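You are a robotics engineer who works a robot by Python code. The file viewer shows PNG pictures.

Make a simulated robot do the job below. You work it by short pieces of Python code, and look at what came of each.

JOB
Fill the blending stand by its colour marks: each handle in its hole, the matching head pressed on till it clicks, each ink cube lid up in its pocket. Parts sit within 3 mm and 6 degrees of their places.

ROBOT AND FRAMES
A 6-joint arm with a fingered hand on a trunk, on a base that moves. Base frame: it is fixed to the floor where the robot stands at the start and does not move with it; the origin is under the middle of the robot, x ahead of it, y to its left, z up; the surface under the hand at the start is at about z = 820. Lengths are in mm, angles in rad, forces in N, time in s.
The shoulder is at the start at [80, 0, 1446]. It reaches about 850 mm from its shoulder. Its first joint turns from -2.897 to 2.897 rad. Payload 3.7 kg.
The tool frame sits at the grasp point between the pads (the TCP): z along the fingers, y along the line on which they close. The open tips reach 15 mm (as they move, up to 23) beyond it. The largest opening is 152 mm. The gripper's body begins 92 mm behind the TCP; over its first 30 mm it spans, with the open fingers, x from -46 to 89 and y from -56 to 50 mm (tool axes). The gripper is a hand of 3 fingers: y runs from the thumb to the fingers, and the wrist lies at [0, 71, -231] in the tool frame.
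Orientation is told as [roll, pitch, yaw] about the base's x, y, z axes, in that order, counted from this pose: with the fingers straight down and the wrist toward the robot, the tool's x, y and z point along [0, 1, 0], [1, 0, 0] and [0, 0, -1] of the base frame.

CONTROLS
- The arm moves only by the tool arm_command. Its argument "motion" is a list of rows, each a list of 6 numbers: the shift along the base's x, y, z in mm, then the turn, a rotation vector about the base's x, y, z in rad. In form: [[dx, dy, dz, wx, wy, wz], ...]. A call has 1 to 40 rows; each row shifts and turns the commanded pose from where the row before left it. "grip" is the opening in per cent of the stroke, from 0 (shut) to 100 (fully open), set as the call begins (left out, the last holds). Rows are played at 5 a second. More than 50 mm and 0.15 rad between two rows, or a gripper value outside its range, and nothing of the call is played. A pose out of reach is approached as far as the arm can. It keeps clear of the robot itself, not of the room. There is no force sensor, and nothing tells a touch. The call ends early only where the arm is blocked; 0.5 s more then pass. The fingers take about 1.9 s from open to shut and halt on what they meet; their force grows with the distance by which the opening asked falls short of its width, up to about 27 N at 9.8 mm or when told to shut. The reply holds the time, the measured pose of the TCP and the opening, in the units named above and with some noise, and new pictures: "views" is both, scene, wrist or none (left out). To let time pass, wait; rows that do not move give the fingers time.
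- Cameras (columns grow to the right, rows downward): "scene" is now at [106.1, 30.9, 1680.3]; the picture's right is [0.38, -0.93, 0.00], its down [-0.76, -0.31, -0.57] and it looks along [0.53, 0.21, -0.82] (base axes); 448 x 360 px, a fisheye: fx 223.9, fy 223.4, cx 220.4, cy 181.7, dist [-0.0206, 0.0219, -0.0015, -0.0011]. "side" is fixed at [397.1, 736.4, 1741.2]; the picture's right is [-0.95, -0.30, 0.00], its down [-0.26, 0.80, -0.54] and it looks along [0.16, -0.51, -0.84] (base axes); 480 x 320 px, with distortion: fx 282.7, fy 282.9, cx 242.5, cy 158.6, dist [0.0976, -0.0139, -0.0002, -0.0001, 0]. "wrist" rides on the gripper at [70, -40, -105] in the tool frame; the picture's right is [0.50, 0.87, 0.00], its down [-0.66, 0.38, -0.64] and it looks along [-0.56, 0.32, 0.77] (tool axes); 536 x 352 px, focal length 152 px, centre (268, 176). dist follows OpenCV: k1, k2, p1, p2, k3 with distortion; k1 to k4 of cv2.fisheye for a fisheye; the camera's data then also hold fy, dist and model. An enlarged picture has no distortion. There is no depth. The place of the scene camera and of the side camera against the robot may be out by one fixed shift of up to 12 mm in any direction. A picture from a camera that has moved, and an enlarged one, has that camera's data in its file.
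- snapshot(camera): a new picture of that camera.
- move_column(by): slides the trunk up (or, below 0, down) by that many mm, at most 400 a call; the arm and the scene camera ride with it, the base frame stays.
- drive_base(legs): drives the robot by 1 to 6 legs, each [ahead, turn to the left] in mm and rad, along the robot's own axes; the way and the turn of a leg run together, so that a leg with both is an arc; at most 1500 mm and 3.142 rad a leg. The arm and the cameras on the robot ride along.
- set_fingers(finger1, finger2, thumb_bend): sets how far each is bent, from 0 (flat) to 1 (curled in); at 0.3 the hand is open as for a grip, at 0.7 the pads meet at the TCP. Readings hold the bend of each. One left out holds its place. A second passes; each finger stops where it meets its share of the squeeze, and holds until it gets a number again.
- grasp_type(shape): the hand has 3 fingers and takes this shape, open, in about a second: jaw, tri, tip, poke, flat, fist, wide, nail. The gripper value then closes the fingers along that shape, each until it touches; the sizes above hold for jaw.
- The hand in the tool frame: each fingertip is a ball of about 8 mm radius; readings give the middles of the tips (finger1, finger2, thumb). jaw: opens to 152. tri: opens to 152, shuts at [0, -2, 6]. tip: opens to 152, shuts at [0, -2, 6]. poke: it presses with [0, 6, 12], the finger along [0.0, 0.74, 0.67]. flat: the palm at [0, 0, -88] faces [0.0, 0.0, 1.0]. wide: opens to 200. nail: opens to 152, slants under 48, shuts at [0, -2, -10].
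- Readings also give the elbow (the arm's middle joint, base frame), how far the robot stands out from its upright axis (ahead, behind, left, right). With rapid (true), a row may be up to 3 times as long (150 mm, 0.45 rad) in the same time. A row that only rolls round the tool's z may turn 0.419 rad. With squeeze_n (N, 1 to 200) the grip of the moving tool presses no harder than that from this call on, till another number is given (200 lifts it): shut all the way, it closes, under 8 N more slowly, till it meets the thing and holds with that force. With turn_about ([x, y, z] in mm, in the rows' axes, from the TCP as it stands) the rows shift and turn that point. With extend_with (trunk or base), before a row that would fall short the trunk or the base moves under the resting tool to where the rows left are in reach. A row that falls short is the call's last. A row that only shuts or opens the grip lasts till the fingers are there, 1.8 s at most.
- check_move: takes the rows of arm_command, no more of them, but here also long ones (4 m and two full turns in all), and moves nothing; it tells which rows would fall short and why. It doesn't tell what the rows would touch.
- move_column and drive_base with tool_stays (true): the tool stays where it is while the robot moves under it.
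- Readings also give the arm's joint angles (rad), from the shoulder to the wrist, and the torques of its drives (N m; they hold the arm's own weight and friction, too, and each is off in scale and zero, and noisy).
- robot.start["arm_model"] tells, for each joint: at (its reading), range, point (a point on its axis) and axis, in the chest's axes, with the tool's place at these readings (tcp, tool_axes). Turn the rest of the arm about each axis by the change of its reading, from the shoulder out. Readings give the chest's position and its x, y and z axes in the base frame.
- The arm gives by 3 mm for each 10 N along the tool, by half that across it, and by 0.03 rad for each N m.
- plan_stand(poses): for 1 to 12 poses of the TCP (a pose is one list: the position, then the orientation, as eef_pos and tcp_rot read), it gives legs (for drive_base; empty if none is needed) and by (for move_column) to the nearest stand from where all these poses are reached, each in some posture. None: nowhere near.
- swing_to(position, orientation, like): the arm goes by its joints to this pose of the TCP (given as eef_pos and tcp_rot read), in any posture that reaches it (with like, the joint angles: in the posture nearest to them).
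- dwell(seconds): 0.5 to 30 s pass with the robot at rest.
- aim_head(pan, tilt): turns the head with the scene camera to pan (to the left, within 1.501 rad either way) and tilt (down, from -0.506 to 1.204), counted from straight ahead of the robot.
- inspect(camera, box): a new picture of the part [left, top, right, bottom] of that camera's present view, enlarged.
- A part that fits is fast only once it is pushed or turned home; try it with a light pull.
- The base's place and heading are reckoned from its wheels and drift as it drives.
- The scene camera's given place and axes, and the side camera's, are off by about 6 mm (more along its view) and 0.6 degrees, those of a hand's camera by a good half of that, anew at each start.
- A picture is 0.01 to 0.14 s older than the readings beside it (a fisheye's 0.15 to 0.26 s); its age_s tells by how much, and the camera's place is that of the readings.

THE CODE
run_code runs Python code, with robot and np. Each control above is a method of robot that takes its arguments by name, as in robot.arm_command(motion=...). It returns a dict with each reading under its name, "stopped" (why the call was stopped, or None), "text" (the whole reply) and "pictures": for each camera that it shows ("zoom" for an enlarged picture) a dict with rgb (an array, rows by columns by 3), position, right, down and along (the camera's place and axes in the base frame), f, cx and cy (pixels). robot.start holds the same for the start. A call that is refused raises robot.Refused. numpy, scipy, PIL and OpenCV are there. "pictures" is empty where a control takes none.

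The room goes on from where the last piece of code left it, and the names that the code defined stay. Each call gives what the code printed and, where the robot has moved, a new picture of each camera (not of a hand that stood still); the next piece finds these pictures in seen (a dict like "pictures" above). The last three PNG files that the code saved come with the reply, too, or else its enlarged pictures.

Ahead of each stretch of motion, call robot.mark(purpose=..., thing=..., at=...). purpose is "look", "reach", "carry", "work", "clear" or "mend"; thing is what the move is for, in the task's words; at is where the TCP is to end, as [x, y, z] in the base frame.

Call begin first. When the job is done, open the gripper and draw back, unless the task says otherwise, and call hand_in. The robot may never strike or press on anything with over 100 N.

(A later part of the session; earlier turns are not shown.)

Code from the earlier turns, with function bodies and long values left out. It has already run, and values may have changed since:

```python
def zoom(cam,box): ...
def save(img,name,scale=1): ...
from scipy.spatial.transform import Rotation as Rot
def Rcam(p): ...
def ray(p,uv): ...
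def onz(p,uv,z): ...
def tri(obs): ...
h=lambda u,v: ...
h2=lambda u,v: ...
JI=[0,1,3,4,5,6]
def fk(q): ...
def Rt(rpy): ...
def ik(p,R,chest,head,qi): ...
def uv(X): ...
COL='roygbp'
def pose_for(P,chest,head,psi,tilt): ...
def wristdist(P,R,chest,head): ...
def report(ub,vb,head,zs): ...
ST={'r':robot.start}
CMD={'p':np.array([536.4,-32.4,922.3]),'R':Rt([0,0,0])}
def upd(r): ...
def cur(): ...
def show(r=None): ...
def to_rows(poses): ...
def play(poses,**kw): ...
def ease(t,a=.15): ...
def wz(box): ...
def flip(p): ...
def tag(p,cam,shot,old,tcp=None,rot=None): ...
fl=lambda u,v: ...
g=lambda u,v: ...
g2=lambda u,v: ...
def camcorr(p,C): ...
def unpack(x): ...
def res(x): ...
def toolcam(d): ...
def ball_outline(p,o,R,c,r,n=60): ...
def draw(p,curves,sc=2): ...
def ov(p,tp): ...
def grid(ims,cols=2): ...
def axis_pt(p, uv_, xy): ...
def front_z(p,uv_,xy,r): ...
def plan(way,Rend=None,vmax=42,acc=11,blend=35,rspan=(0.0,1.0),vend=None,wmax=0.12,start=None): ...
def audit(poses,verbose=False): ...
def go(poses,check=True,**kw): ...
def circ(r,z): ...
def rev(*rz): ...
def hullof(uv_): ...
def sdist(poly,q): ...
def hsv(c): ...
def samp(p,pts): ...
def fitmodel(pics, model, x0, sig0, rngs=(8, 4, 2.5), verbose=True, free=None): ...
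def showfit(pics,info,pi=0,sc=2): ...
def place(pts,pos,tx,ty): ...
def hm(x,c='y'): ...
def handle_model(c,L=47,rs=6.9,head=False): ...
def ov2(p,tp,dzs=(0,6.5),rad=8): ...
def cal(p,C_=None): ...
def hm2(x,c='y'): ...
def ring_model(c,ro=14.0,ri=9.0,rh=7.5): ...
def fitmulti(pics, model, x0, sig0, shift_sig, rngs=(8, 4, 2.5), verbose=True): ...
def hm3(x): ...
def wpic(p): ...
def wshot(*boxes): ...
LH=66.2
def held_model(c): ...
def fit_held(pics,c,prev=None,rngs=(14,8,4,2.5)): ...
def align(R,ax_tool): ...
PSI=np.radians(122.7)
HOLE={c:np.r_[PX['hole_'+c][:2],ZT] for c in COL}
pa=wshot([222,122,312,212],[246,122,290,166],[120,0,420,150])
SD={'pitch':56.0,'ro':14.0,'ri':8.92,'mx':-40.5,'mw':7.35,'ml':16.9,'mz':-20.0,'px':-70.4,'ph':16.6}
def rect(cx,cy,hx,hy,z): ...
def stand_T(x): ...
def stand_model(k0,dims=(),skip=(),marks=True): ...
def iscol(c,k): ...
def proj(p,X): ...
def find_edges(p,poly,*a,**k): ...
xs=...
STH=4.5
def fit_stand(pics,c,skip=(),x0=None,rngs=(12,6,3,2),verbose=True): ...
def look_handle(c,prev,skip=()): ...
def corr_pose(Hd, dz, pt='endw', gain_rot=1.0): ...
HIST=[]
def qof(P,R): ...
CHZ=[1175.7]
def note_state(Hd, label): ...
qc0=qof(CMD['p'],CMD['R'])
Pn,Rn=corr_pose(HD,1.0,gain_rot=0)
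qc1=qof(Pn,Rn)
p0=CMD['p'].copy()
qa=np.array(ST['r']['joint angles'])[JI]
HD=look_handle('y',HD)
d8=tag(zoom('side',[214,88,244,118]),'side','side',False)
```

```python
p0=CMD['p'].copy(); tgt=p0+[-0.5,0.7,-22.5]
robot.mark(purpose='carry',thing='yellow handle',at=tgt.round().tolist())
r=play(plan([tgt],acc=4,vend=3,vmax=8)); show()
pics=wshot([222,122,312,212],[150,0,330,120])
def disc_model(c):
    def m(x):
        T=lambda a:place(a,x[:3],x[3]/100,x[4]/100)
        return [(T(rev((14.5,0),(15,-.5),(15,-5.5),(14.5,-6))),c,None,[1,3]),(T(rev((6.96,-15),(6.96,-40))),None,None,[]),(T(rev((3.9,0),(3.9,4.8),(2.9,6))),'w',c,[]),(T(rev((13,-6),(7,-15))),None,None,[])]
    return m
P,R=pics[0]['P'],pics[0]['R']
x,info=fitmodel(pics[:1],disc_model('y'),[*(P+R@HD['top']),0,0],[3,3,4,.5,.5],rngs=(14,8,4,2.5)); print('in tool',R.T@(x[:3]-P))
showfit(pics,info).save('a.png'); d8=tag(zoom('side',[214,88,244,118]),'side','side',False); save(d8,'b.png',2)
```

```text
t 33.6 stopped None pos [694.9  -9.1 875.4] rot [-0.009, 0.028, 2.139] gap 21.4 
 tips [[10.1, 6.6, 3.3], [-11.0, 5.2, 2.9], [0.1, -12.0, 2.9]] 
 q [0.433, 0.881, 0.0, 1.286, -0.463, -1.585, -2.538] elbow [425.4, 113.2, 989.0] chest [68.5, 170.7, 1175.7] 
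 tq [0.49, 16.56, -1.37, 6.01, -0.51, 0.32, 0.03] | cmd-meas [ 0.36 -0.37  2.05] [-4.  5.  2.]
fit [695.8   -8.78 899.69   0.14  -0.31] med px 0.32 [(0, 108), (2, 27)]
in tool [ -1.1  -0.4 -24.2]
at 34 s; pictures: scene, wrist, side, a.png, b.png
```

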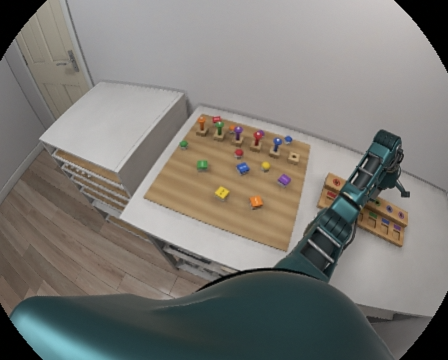

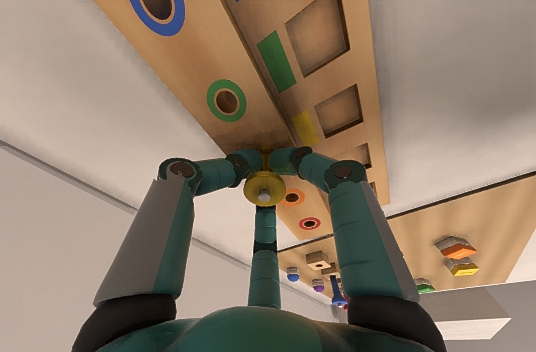

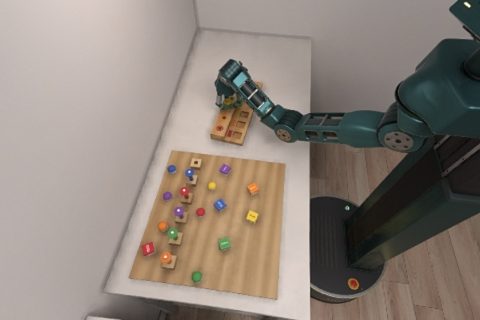

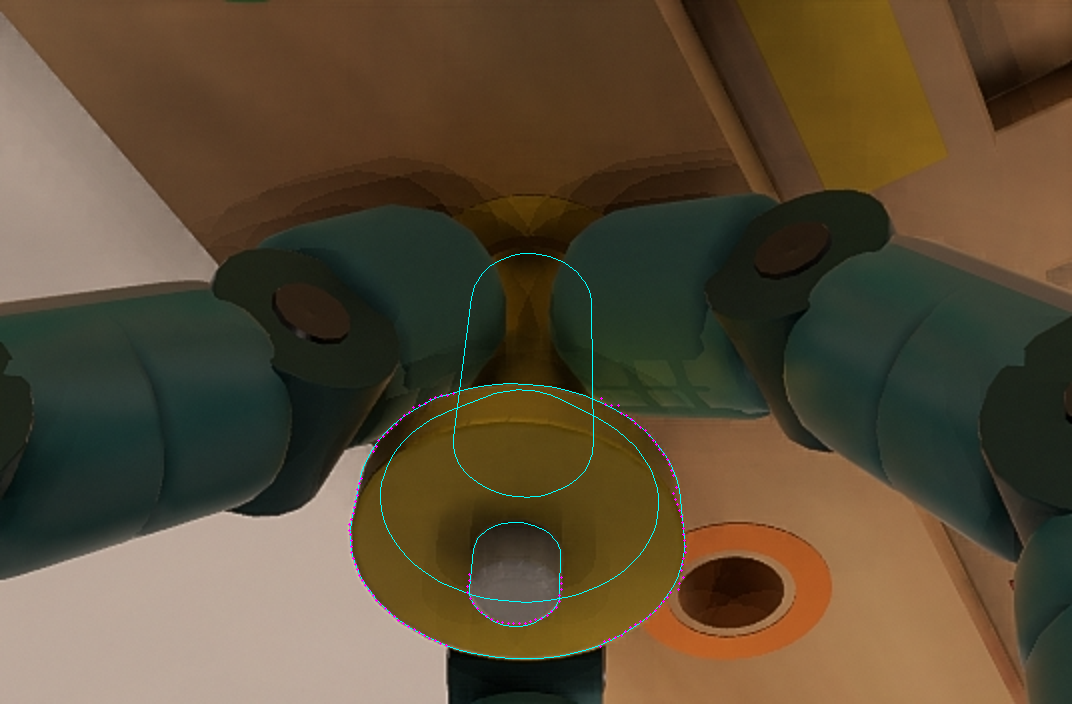

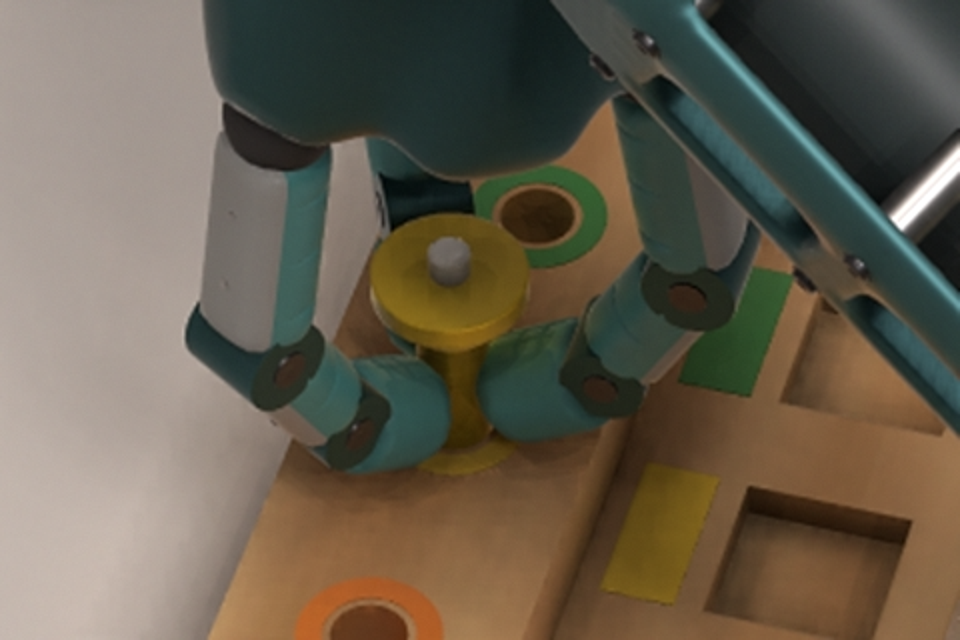

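```python
HP={c:np.array([721.0,273.2])+i*70*np.array([-0.1742,0.9847]) for i,c in enumerate('ybrpgo')}
def release_and_reach(prev_name,thing,xy,z,Rn,grip,zc=950,blend=30,bias=(0,0,1.2)):
    robot.mark(purpose='clear',thing=prev_name,at=[round(CMD['p'][0]),round(CMD['p'][1]),zc])
    tgt=np.array([xy[0],xy[1],z])+bias
    ps=plan([[CMD['p'][0],CMD['p'][1],zc],[tgt[0],tgt[1],zc],tgt],Rn,blend=blend,vend=6,acc=10,rspan=(.13,.82))
    audit(ps); t=robot.check_move(motion=to_rows(ps))['text'].split('\n')[0]
    if 'every row is in reach' not in t: print('NOT PLAYED:',t); return None
    play([(CMD['p'],CMD['R'])],grip=grip); print('opened to',ST['r']['finger_gap'])
    robot.mark(purpose='reach',thing=thing,at=tgt.round().tolist())
    r=play(ps); show(); return r
def look_standing(c,xy,top=894.5):
    pics=wshot([215,135,320,235])
    x,info=fitmodel(pics,disc_model(c),[*xy,top,0,0],[3,3,1.5,.5,.5],rngs=(16,8,4,2.5)); P=pics[0]['P']
    print(' disc - tcp',x[:3]-P); showfit(pics,info).save('a.png'); return x[:3],P
r=release_and_reach('yellow handle','blue handle',HP['b'],874,Rt([0,0,np.radians(130)]),29)
X,P=look_standing('b',HP['b'])
d8=tag(zoom('side',[160,145,220,200]),'side','side',False); save(d8,'b.png',2)
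```

```text
rows 17 ik err 0.0 elbow min 1.02 q6 min -1.88 q7 -2.6 elbow z 990
opened to 44.3
t 39.1 stopped None pos [708.6 341.7 872.2] rot [-0.006, 0.0, 2.273] gap 45.0 
 tips [[25.9, 15.2, 6.1], [-26.4, 15.8, 5.4], [-0.4, -31.8, 5.9]] 
 q [-0.208, 0.998, 0.0, 1.025, -0.665, -1.723, -2.093] elbow [429.9, 297.4, 1020.4] chest [68.5, 170.9, 1175.7] 
 tq [0.68, 17.21, -1.4, 5.95, -0.64, 0.2, 0.08] | cmd-meas [0.21 0.43 3.  ] [-4.  5. -4.]
fit [708.86 341.64 894.59  -0.07   0.33] med px 0.36 [(0, 79), (2, 30)]
 disc - tcp [ 0.05  0.67 22.27]
at 39 s; pictures: scene, wrist, side, a.png, b.png
```

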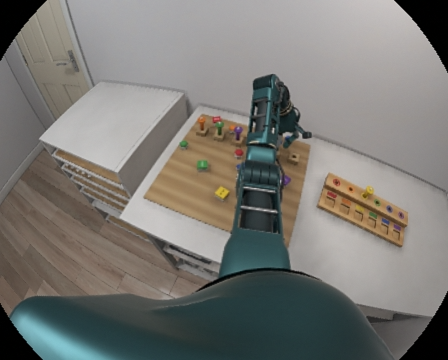

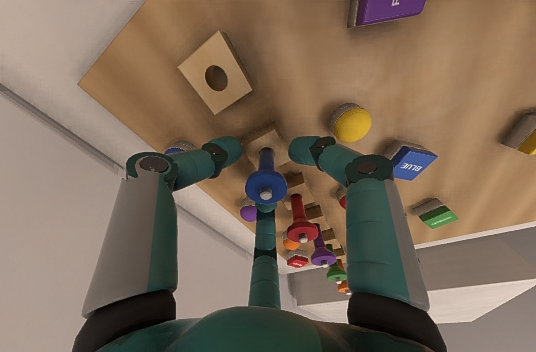

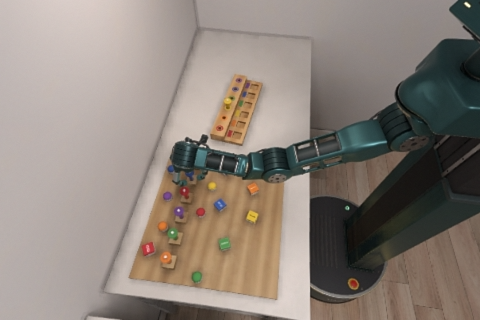

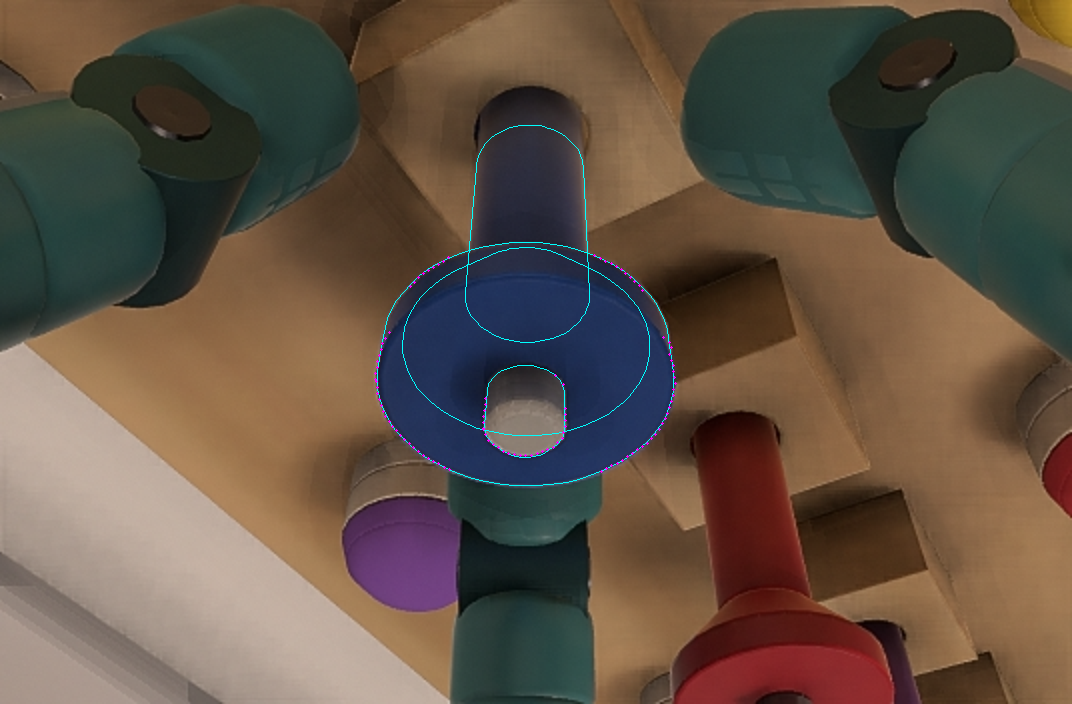

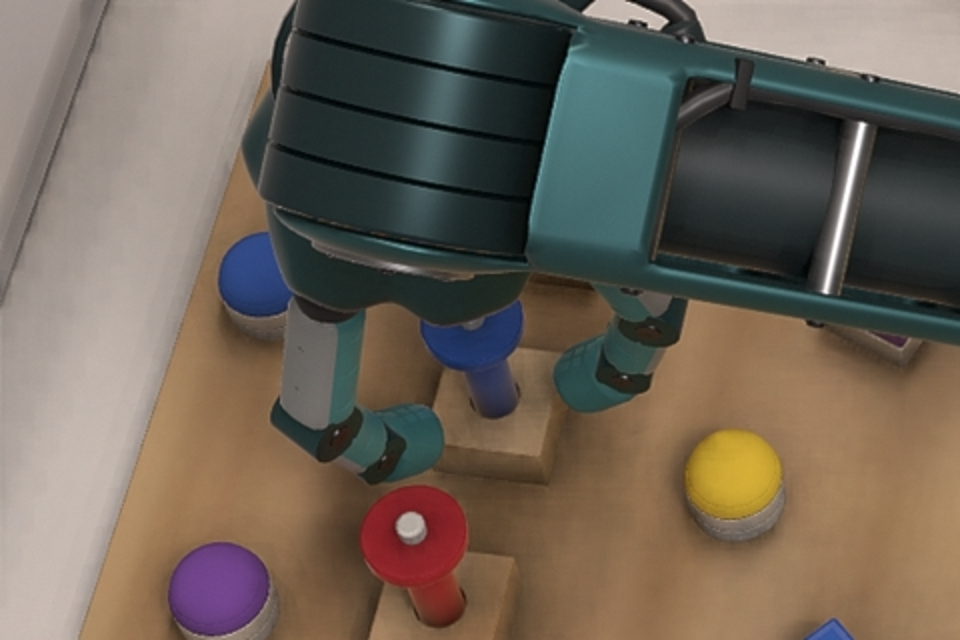

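```python
def grab_handle(c):
    r=play([(CMD['p'],CMD['R'])],grip=0,squeeze_n=20); show()
    pics=wshot([222,122,312,212],[246,122,290,166]); P,R=pics[0]['P'],pics[0]['R']
    def m(x):
        o=held_model(c)(x); T=lambda a:place(a,x[:3],x[3]/100,x[4]/100); o[1]=(T(rev((6.96,-15),(6.96,-50))),None,None,[]); return o
    x,info=fitmodel(pics[:1],m,[*(P+[0,0,24.5]),0,0],[3,3,4,.5,.5],rngs=(16,8,4,2.5))
    top=R.T@(x[:3]-P); print(' top in tool',top,'lifted',round(x[2]-894.5,1)); showfit(pics,info).save('b.png')
    blk=np.r_[XH[:2],848.7]; a=x[:3]-blk; a/=np.linalg.norm(a); print(' lean',a[:2]*100)
    return {'top':top,'ax':R.T@a,'end':top-LH*(R.T@a)}
def carry_handle(c,Hd,name,zc=975,dz=8,lean=0.0,blend=35):
    Rd=align(Rt([0,0,PSI]),Hd['ax']); tgt=HOLE[c]+[0,0,dz]-Rd@Hd['end']+[0,0.8,2.0]
    Rd=Rot.from_rotvec([-.002,.005,0]).as_matrix()@Rd
    P=CMD['p']; ps=plan([[P[0],P[1],zc],[tgt[0],tgt[1],zc],tgt],Rd,blend=blend,vend=6,acc=10,rspan=(.1,.85))
    robot.mark(purpose='carry',thing=name,at=(tgt-[0,0,dz+27]).round().tolist())
    r=go(ps)
    if r: show()
    return r
XH=X
HD=grab_handle('b')
if 18<ST['r']['finger_gap']<26 and -28<HD['top'][2]<-20:
    if carry_handle('b',HD,'blue handle'): HD=look_handle('b',HD,skip=('y',))
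```

```text
t 41.0 stopped None pos [708.8 341.5 871.8] rot [-0.006, 0.0, 2.273] gap 10.9 
 tips [[9.5, 5.8, 4.7], [-9.6, 6.2, 6.3], [0.7, -13.0, 6.0]] 
 q [-0.208, 0.998, 0.0, 1.025, -0.665, -1.723, -2.091] elbow [429.9, 297.4, 1020.4] chest [68.7, 170.9, 1175.7] 
 tq [0.51, 17.2, -1.34, 5.72, -0.65, 0.2, 0.07] | cmd-meas [0.01 0.63 3.4 ] [-4.  5. -4.]
fit [710.95 340.46 894.64   0.01   1.05] med px 0.51 [(0, 86), (2, 33)]
 top in tool [ -1.41  -1.44 -22.71] lifted 0.1
 lean [ 4.54 -2.56]
at 41 s; pictures: scene, wrist, side, b.png
```

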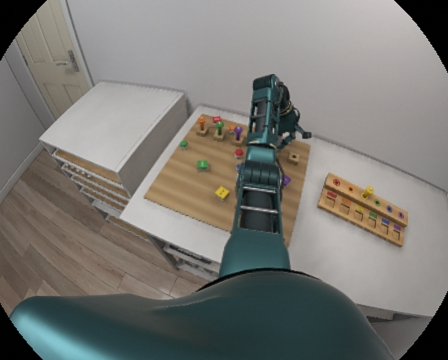

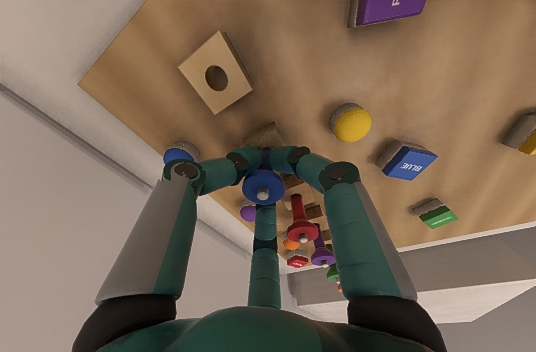

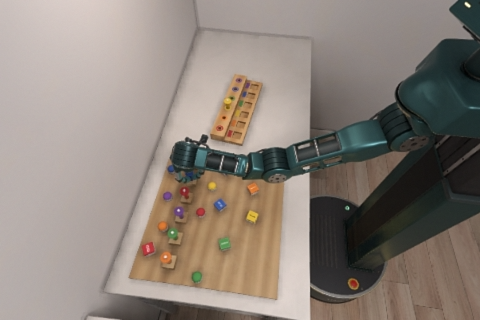

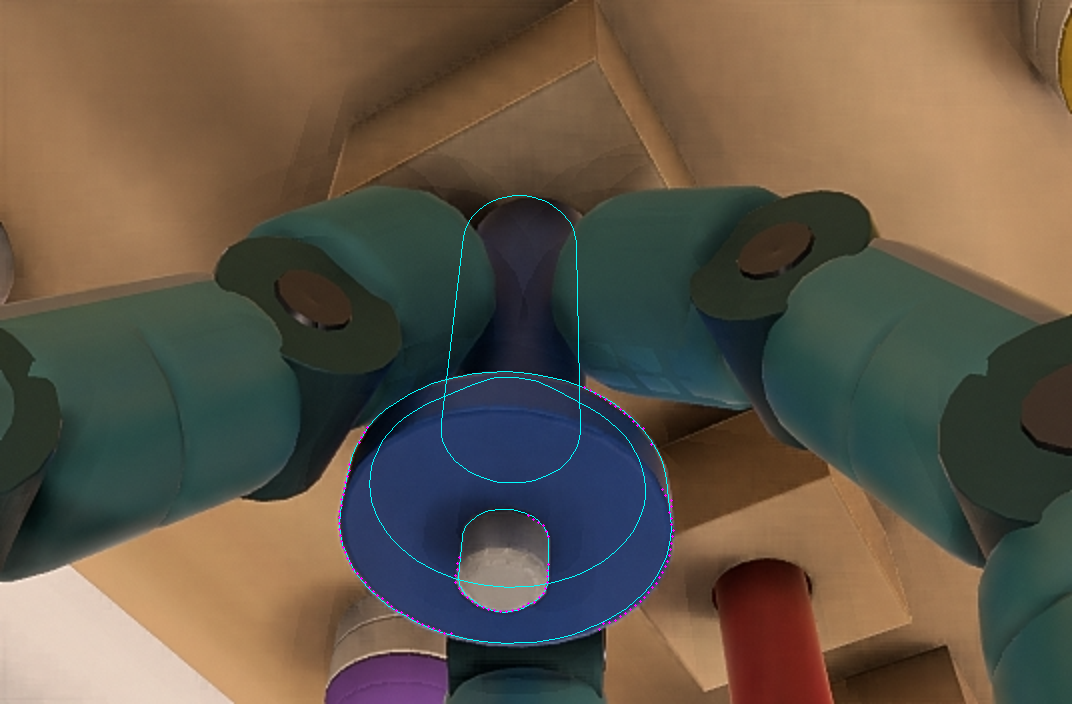

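```python
if carry_handle('b',HD,'blue handle'): HD=look_handle('b',HD,skip=('y',))
```

```text
rows 20 ik err 0.0 elbow min 1.03 q6 min -1.91 q7 -2.68 elbow z 1025
t 45.5 stopped None pos [ 700.7 -121.4  911.2] rot [-0.017, 0.053, 2.143] gap 12.1 
 tips [[9.5, 5.8, 4.7], [-9.8, 6.4, 4.5], [0.4, -13.4, 5.3]] 
 q [0.62, 1.052, 0.0, 1.042, -0.36, -1.426, -2.649] elbow [432.8, 52.8, 1039.8] chest [68.5, 170.7, 1175.7] 
 tq [0.6, 18.3, -1.37, 6.64, -0.47, 0.37, 0.06] | cmd-meas [-0.85  1.52  1.72] [ 5.  1. -2.]
fit [ 701.47 -119.68  935.86   -2.11   -0.93] med px 0.2 [(0, 86), (2, 28)]
 in tool: top [ -1.28  -1.53 -23.95] end [ 0.24  0.46 42.2 ] | world end [ 702.09 -121.08  869.68] lean [-0.93  2.11]
 stand [ 701.51 -120.59  860.3     4.34    0.09   -0.08] med 0.15 n 697
 end - hole [ 0.58 -0.49  9.38] lean [-0.93  2.11]
at 45 s; pictures: scene, wrist, side, a.png
```

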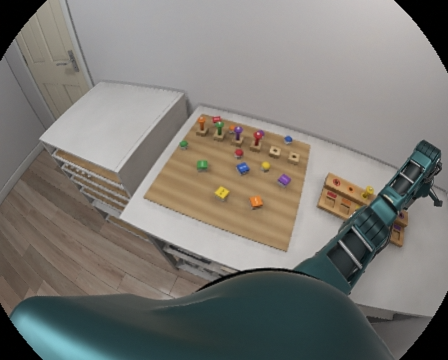

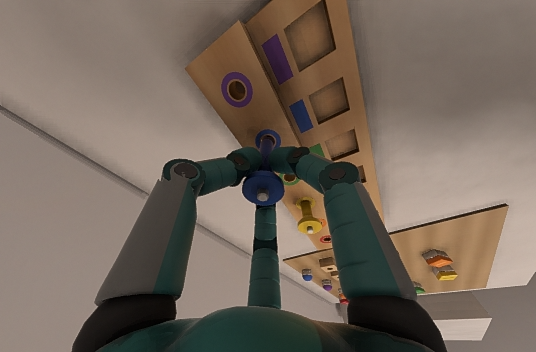

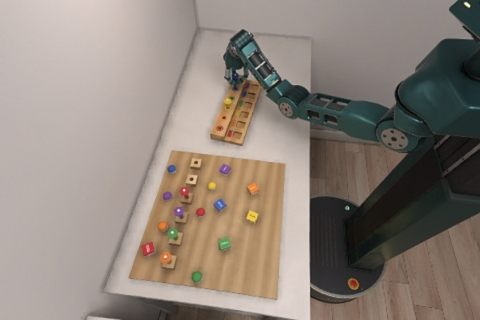

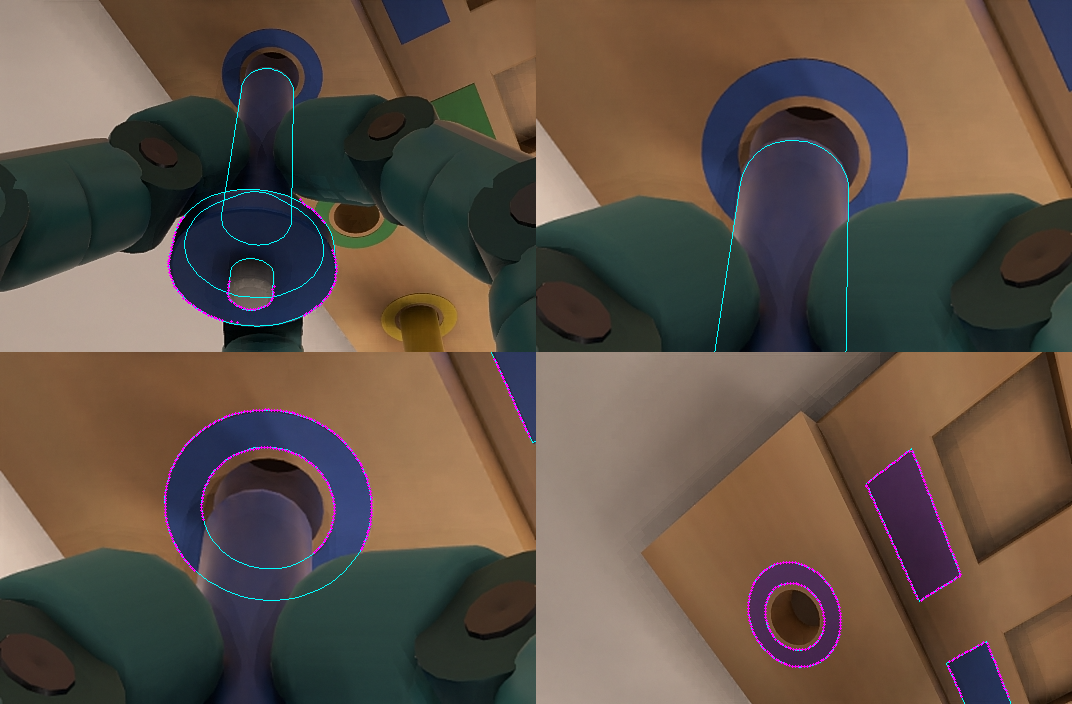

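```python
def outline_pts(poly,step=3):
    cl=np.vstack([poly,poly[:1]]); L=np.r_[0,np.cumsum(np.linalg.norm(np.diff(cl,axis=0),axis=1))]
    s_=np.arange(0,L[-1],step); q=np.c_[np.interp(s_,L,cl[:,0]),np.interp(s_,L,cl[:,1])]
    i=np.clip(np.searchsorted(L,s_,side='right')-1,0,len(poly)-1); e=cl[i+1]-cl[i]; n=np.c_[e[:,1],-e[:,0]]; n/=np.linalg.norm(n,axis=1)[:,None]
    return q,n
def stem_search(p,top,t0,span=6.0):
    def sc(tx,ty):
        poly=hullof(proj(p,place(rev((6.96,-30),(6.96,-LH)),top,tx/100,ty/100))); q,n=outline_pts(poly,4)
        ok=q[:,1]<poly[:,1].min()+.0745*p['f']*1.05; q,n=q[ok],n[ok]
        a,b=samp(p,q-n*1.2),samp(p,q+n*1.2); good=~iscol(samp(p,q+n*4),'finger')&~iscol(samp(p,q-n*4),'finger')
        return (np.minimum(np.linalg.norm(a-b,axis=1),22)*good).sum()/max(good.sum(),30)
    best=max(((sc(t0[0]+a,t0[1]+b),t0[0]+a,t0[1]+b) for a in np.arange(-span,span+.01,.4) for b in np.arange(-span,span+.01,.4)))
    best=max(((sc(best[1]+a,best[2]+b),best[1]+a,best[2]+b) for a in np.arange(-.4,.41,.1) for b in np.arange(-.4,.41,.1)))
    return best
def fit_held(pics,c,prev=None,rngs=(14,8,4,2.5),span=4.0):
    P,R=pics[0]['P'],pics[0]['R']
    top=P+R@prev['top']; ax=R@prev['ax']; t0=[-ax[1]*100,ax[0]*100]
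    x,info=fitmodel(pics[:1],disc_model(c),[*top,*t0],[3,3,4,1,1],rngs=rngs,verbose=False)
    b=stem_search(pics[1],x[:3],t0,span)
    def m(x):
        o=held_model(c)(x); o[1]=(o[1][0],'notfinger','any',[0,3]); return o
    x,info=fitmodel(pics,m,[*x[:3],b[1],b[2]],[3,3,4,2,2],rngs=(2.5,1.5,1.5))
    ax=Rot.from_rotvec([x[3]/100,x[4]/100,0]).as_matrix()[:,2]; end=x[:3]-LH*ax
    Hd={'top':R.T@(x[:3]-P),'ax':R.T@ax,'end':R.T@(end-P),'endw':end,'axw':ax,'topw':x[:3],'info':info}
    print(' search',np.round(b,1),'in tool: top',Hd['top'],'end',Hd['end']); return Hd
_iscol3=iscol
def iscol(c,k):
    if k=='notfinger': return ~_iscol3(c,'finger')
    return _iscol3(c,k)
HD=look_handle('b',HD,skip=('y',))
d8=tag(zoom('side',[220,66,250,96]),'side','side',False); save(d8,'b.png',2)
```

```text
fit [ 701.41 -119.74  935.98   -2.91   -0.75] med px 0.22 [(0, 85), (1, 33), (2, 29), (1, 79)]
 search [21.5 -2.8 -0.8] in tool: top [ -1.2   -1.56 -24.07] end [ 0.71  0.06 42.08]
 stand [ 701.51 -120.59  860.3     4.34    0.09   -0.08] med 0.15 n 697
 end - hole [ 0.4  -1.08  9.51] lean [-0.75  2.91]
at 45 s; pictures: a.png, b.png
```

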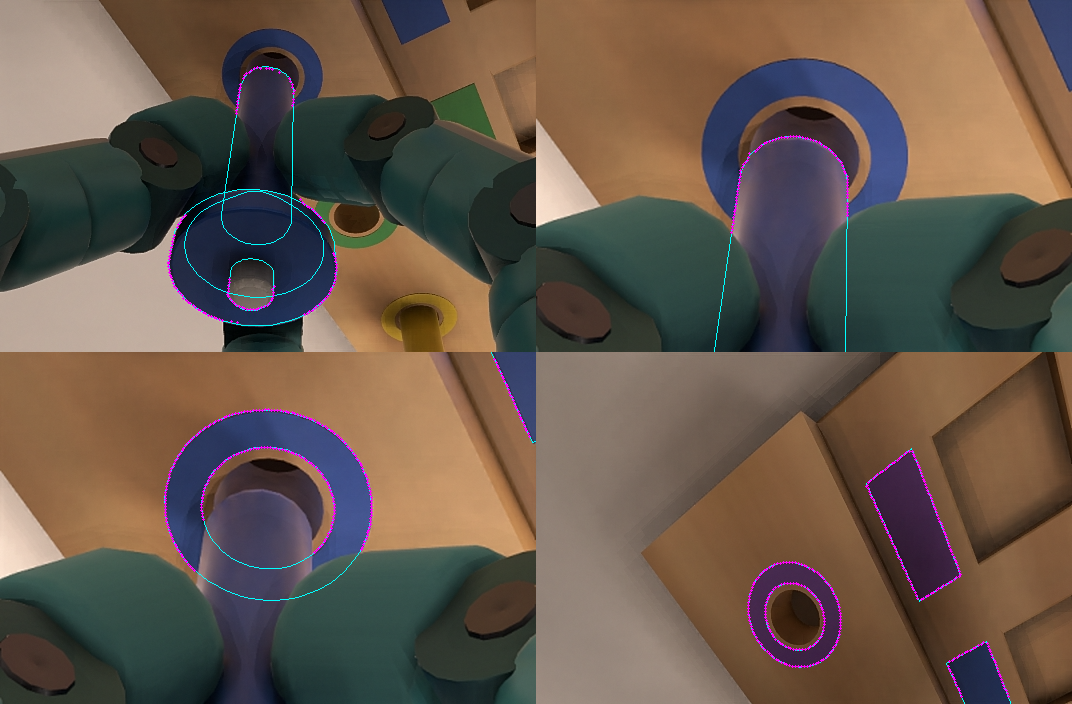

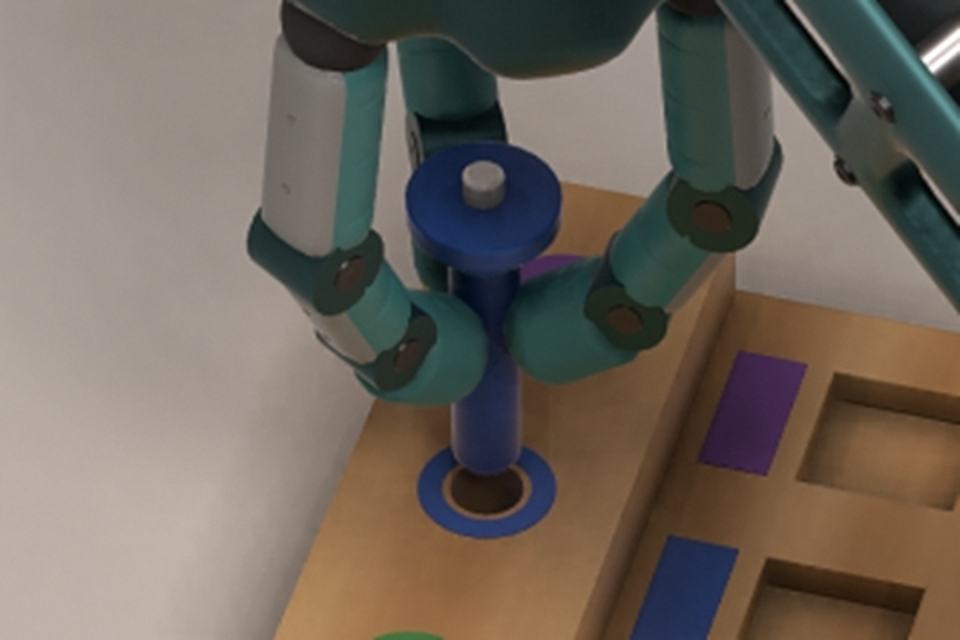

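```python
def approach(Hd,dz,gain_rot=1.0,pt='endw'):
    Pn,Rn=corr_pose(Hd,dz,pt=pt,gain_rot=gain_rot); d=Pn-CMD['p']; print('step',d)
    n=1 if abs(d[2])<2.5 else (2 if abs(d[2])<6 else 3)
    fz={1:[1],2:[.55,1],3:[.35,.78,1]}[n]; fx={1:[1],2:[.8,1],3:[.55,1,1]}[n]
    rv=Rot.from_matrix(Rn@CMD['R'].T).as_rotvec(); p0,Rs=CMD['p'].copy(),CMD['R']
    r=play([(p0+d*[a,a,b],Rot.from_rotvec(rv*a).as_matrix()@Rs) for a,b in zip(fx,fz)]); show()
approach(HD,1.5); HD=look_handle('b',HD,skip=('y',))
```

```text
step [-0.08 -0.15 -7.97]
t 46.5 stopped None pos [ 701.1 -122.2  903.4] rot [-0.033, 0.023, 2.141] gap 12.5 
 tips [[9.5, 5.8, 4.7], [-9.8, 6.4, 4.5], [0.4, -13.4, 5.3]] 
 q [0.632, 1.065, 0.0, 0.993, -0.332, -1.41, -2.641] elbow [430.1, 47.7, 1039.7] chest [68.6, 170.6, 1175.7] 
 tq [0.42, 17.93, -1.47, 6.88, -0.48, 0.35, 0.05] | cmd-meas [-1.33  2.17  1.55] [-0.  6. -0.]
fit [ 701.88 -122.01  927.62    0.09   -0.53] med px 0.22 [(0, 85), (1, 18), (2, 30), (1, 81)]
 search [20.9  0.1 -0.3] in tool: top [ -1.24  -1.49 -24.26] end [ 0.68 -0.19 41.9 ]
 stand [ 701.29 -121.42  859.27    4.43    0.14   -0.04] med 0.15 n 701
 end - hole [ 0.94 -0.53  2.15] lean [-0.53 -0.09]
at 46 s; pictures: scene, wrist, side, a.png
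```

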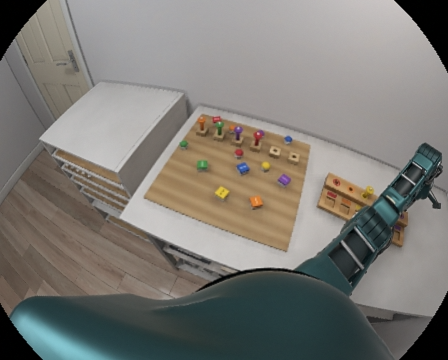

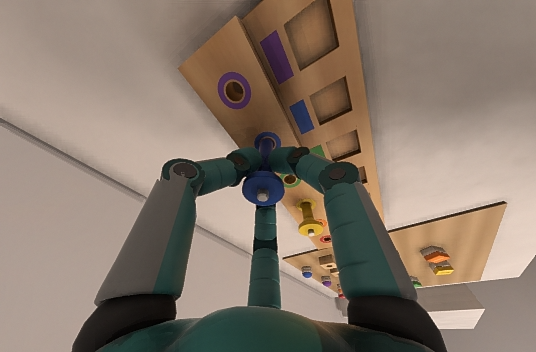

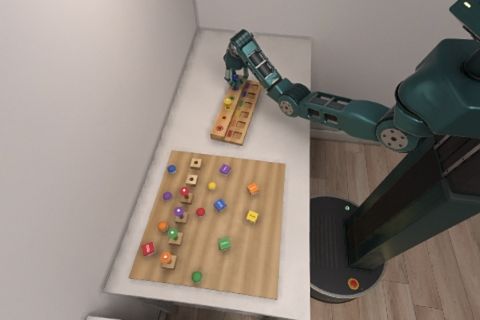

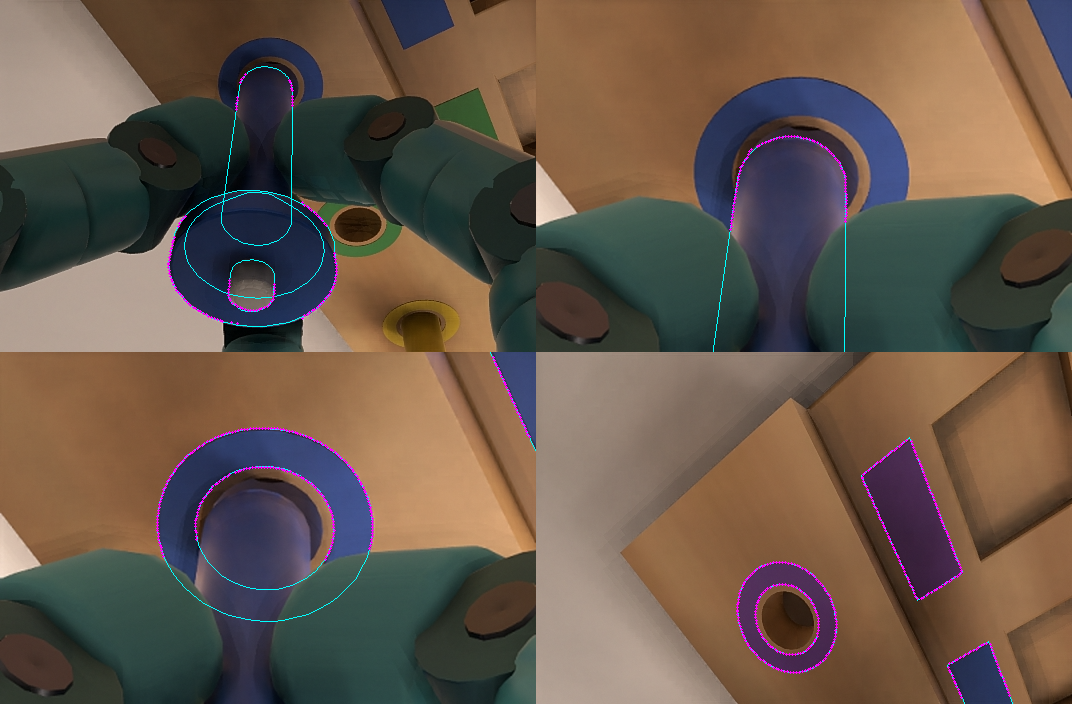

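```python
approach(HD,1.0,gain_rot=0); HD=look_handle('b',HD,skip=('y',))
```

```text
step [-0.94  0.53 -1.15]
t 47.2 stopped None pos [ 700.5 -120.3  901.7] rot [-0.033, 0.023, 2.141] gap 12.5 
 tips [[9.5, 5.8, 4.7], [-9.8, 6.4, 4.5], [0.4, -13.4, 5.3]] 
 q [0.63, 1.059, 0.0, 0.998, -0.332, -1.412, -2.641] elbow [428.6, 49.1, 1039.4] chest [68.5, 170.7, 1175.7] 
 tq [0.51, 18.27, -1.51, 5.92, -0.42, 0.48, 0.08] | cmd-meas [-1.67  0.8   2.1 ] [-0.  6. -0.]
fit [ 701.   -121.45  926.47   -1.8     0.77] med px 0.41 [(0, 82), (1, 14), (2, 26), (1, 72)]
 search [20.5 -2.   0.7] in tool: top [ -1.07  -1.57 -24.56] end [ 2.21 -0.85 41.55]
 stand [ 701.15 -121.62  859.21    4.51    0.14   -0.06] med 0.15 n 720
 end - hole [-0.66 -1.02  1.07] lean [0.77 1.8 ]
at 47 s; pictures: scene, wrist, side, a.png
```

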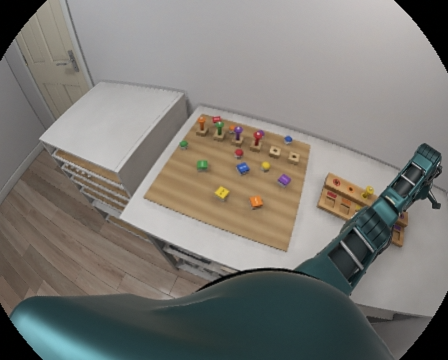

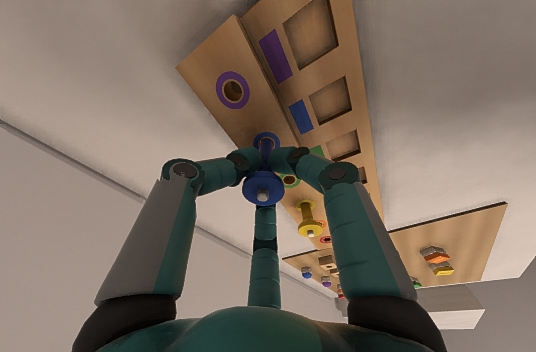

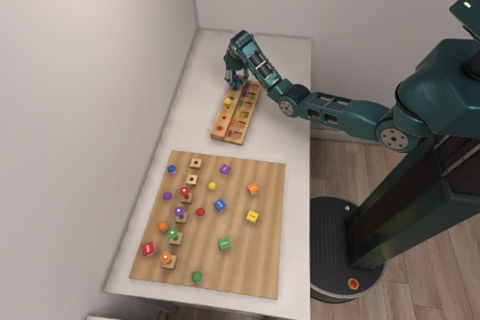

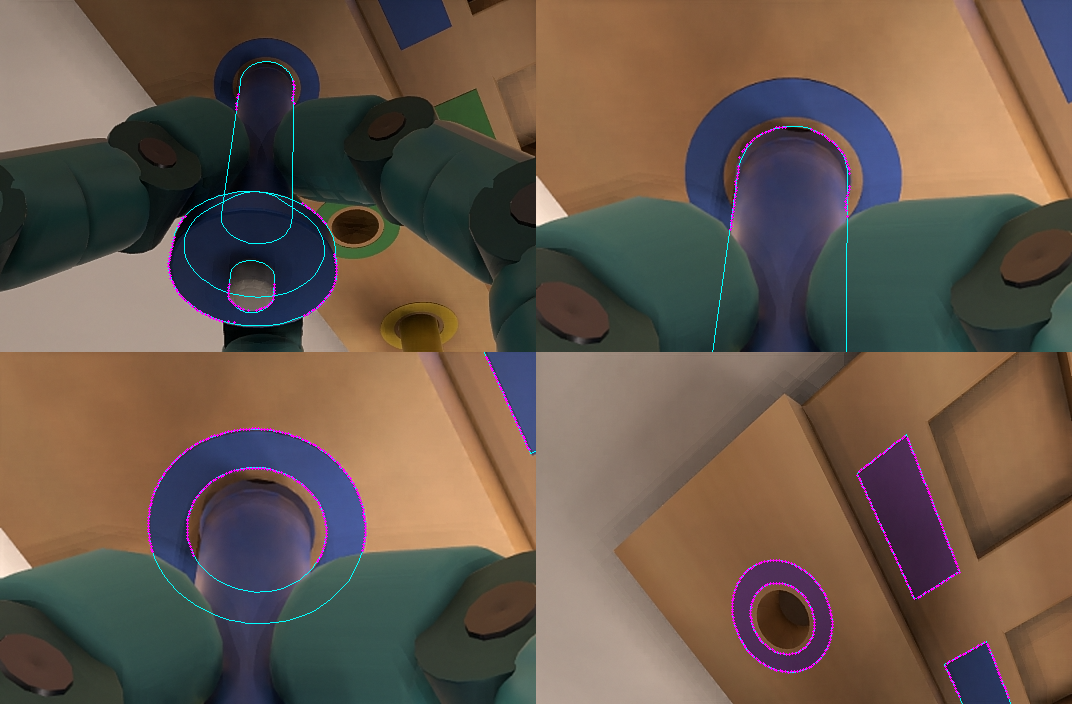

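```python
def look_handle(c,prev,skip=(),span=4.0):
    pics=wshot([222,122,312,212],[246,122,290,166],[150,0,330,120],[270,155,330,222])
    Hd=fit_held(pics[:2],c,prev,span=span)
    xs,info=fit_stand(pics[1:],c,skip)
    Hd['hole']=xs[:3]; Hd['P']=pics[0]['P']; Hd['R']=pics[0]['R']; Hd['off']=Hd['endw']-xs[:3]
    print(' end - hole',Hd['off'],'lean',Hd['axw'][:2]*100,' with earlier grip pose',Hd['P']+Hd['R']@prev['end']-xs[:3])
    grid([showfit(pics,Hd['info'],0,1),showfit(pics,Hd['info'],1,1),showfit(pics[1:],info,0,1),showfit(pics[1:],info,1,1)]).save('a.png')
    return Hd
top=np.array([-1.24,-1.49,-24.26]); end=np.array([0.68,-0.19,41.9])
HD=look_handle('b',{'top':top,'end':end,'ax':(top-end)/np.linalg.norm(top-end)},skip=('y',),span=0.4)
```

```text
fit [ 701.11 -121.3   926.18    0.03   -0.53] med px 0.2 [(0, 84), (1, 10), (2, 29), (1, 80)]
 search [20.1 -0.  -0.6] in tool: top [ -1.23  -1.49 -24.27] end [ 0.67 -0.22 41.89]
 stand [ 701.15 -121.62  859.21    4.52    0.14   -0.06] med 0.15 n 719
 end - hole [0.31 0.35 0.77] lean [-0.53 -0.03]  with earlier grip pose [0.29 0.36 0.76]
at 47 s; pictures: a.png
```

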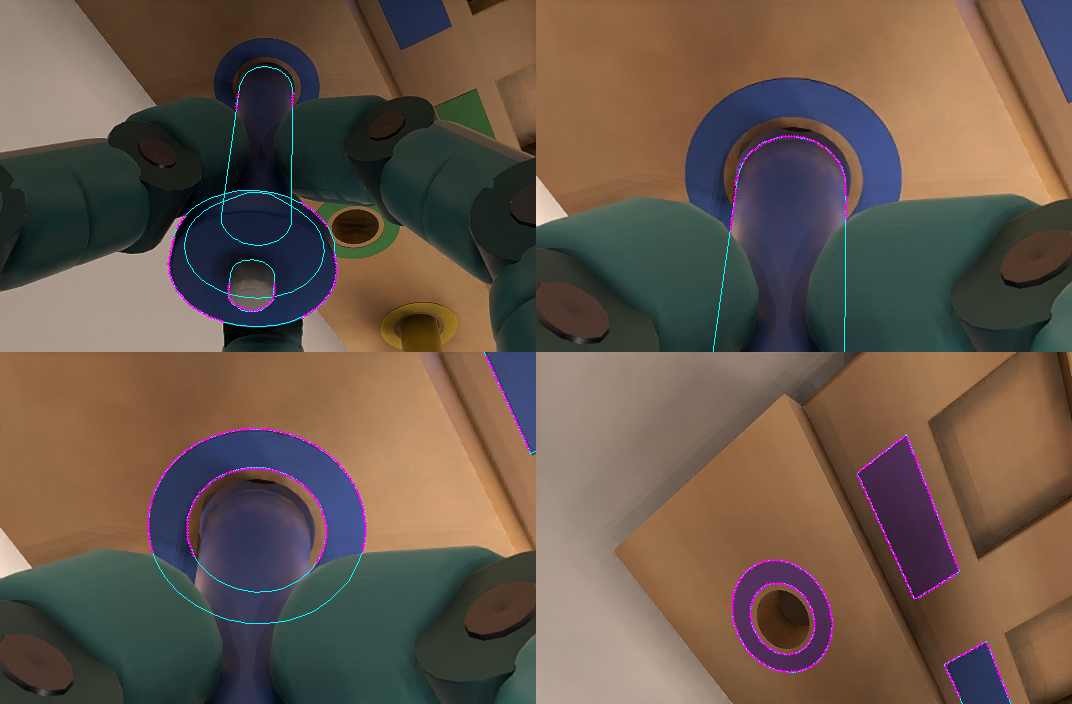

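```python
def top_in_tool(c,prev):
    pics=wshot([222,122,312,212]); P,R=pics[0]['P'],pics[0]['R']
    x,info=fitmodel(pics,disc_model(c),[*(P+R@prev['top']),0,0],[3,3,4,.5,.5],rngs=(20,10,4,2.5),verbose=False)
    showfit(pics,info).save('a.png'); t=R.T@(x[:3]-P); print(' disc top',x[:3],'in tool',t,'med',round(info['med'],2)); return x[:3],t
def enter(c,Hd,nudge=0.8):
    p0=CMD['p'].copy(); d=-Hd['off'][:2]*nudge; hz=Hd['off'][2]
    play([(p0+[*d,-min(.4,hz/2)],CMD['R']),(p0+[*d,-hz-1.2],CMD['R']),(p0+[*d,-hz-4],CMD['R'])]); show()
    X,t=top_in_tool(c,Hd); dep=Hd['hole'][2]-(X[2]-LH); print(' depth',round(dep,1))
    if dep<2.5: print('NOT IN'); return False
    d=np.r_[(Hd['hole'][:2]-X[:2])*.6,-(26.4-dep)]
    play(plan([CMD['p']+d],acc=4,vend=3,vmax=8)); show(); X,t=top_in_tool(c,Hd); return True
ok=enter('b',HD)
```

```text
t 48.3 stopped None pos [ 698.2 -121.6  897.7] rot [-0.033, 0.023, 2.141] gap 12.4 
 tips [[9.5, 5.8, 4.7], [-9.8, 6.4, 4.5], [0.4, -13.4, 5.3]] 
 q [0.632, 1.051, 0.0, 0.997, -0.33, -1.401, -2.637] elbow [429.1, 48.1, 1034.6] chest [68.5, 170.7, 1175.7] 
 tq [0.54, 18.35, -1.39, 6.25, -0.49, 0.41, 0.03] | cmd-meas [0.38 1.83 1.33] [-0.  6. -0.]
 disc top [ 700.32 -121.97  921.99] in tool [ -0.97  -1.55 -24.32] med 0.25
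 depth 3.4
t 49.8 stopped None pos [ 700.8 -121.5  875. ] rot [-0.033, 0.023, 2.141] gap 12.5 
 tips [[9.5, 5.8, 4.7], [-9.8, 6.4, 4.5], [0.4, -13.4, 5.3]] 
 q [0.632, 1.023, 0.0, 0.97, -0.335, -1.349, -2.62] elbow [422.5, 47.0, 1027.3] chest [68.3, 170.9, 1175.7] 
 tq [0.79, 17.1, -1.42, 5.67, -0.49, 0.21, -0.03] | cmd-meas [-1.72  1.94  1.05] [-0.  6. -0.]
 disc top [ 701.49 -121.59  899.18] in tool [ -1.09  -1.5  -24.37] med 0.25
at 50 s; pictures: scene, wrist, side, a.png
```

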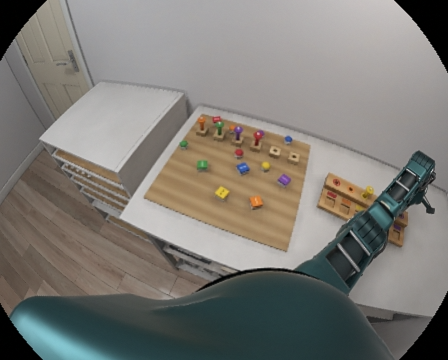

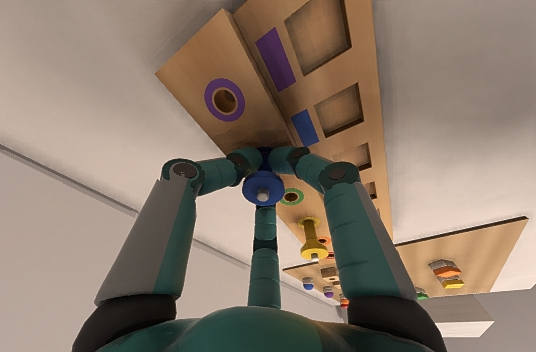

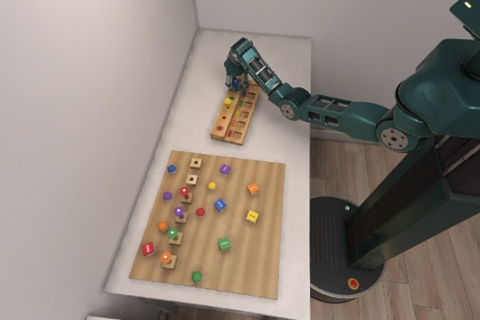

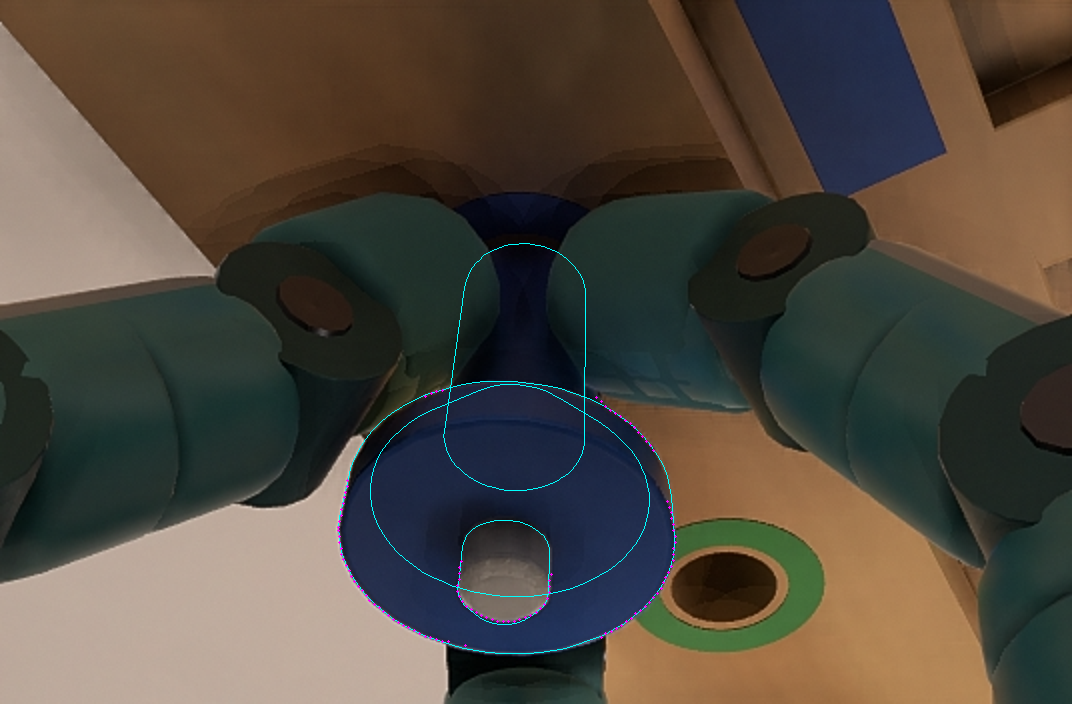

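```python
for c in COL: HOLE[c]=np.array([695.9,-9.2,859.6])+(COL.index(c)-2)*56*np.array([np.sin(.0455),-np.cos(.0455),0])
r=release_and_reach('blue handle','red handle',HP['r'],873,Rt([0,0,np.radians(130)]),29,bias=(0,0.3,2.6))
XH,P=look_standing('r',HP['r'])
if np.linalg.norm((XH-P)[:2])<2 and 19.5<(XH-P)[2]<25: HD=grab_handle('r')
```

```text
rows 21 ik err 0.0 elbow min 0.83 q6 min -1.91 q7 -2.66 elbow z 1012
opened to 45.3
t 56.0 stopped None pos [697.1 411.1 872.9] rot [-0.002, 0.004, 2.266] gap 44.4 
 tips [[27.1, 14.1, 7.1], [-26.4, 14.4, 6.0], [0.8, -30.1, 5.5]] 
 q [-0.33, 1.084, 0.0, 0.833, -0.696, -1.716, -1.932] elbow [425.8, 342.1, 1047.1] chest [68.5, 170.9, 1175.7] 
 tq [0.42, 18.59, -1.4, 5.92, -0.65, 0.1, 0.12] | cmd-meas [-0.49  0.26  2.7 ] [2. 4. 3.]
fit [697.22 411.18 895.06  -0.28   0.21] med px 0.42 [(0, 105), (2, 40)]
 disc - tcp [ 0.2   0.03 22.33]
t 58.1 stopped None pos [697.  411.2 873.3] rot [-0.002, 0.004, 2.266] gap 9.2 
 tips [[10.8, 6.2, 6.2], [-11.0, 5.8, 5.2], [-0.7, -12.6, 6.1]] 
 q [-0.33, 1.084, 0.0, 0.833, -0.695, -1.716, -1.932] elbow [425.8, 342.1, 1047.1] chest [68.4, 170.9, 1175.7] 
 tq [0.73, 18.41, -1.5, 6.03, -0.77, 0.1, 0.06] | cmd-meas [-0.39  0.16  2.3 ] [2. 4. 3.]
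fit [699.   410.3  896.22  -0.24   1.01] med px 0.39 [(0, 117), (2, 43)]
 top in tool [ -1.06  -2.17 -23.12] lifted 1.7
 lean [ 3.74 -1.85]
at 58 s; pictures: scene, wrist, side, a.png, b.png
```

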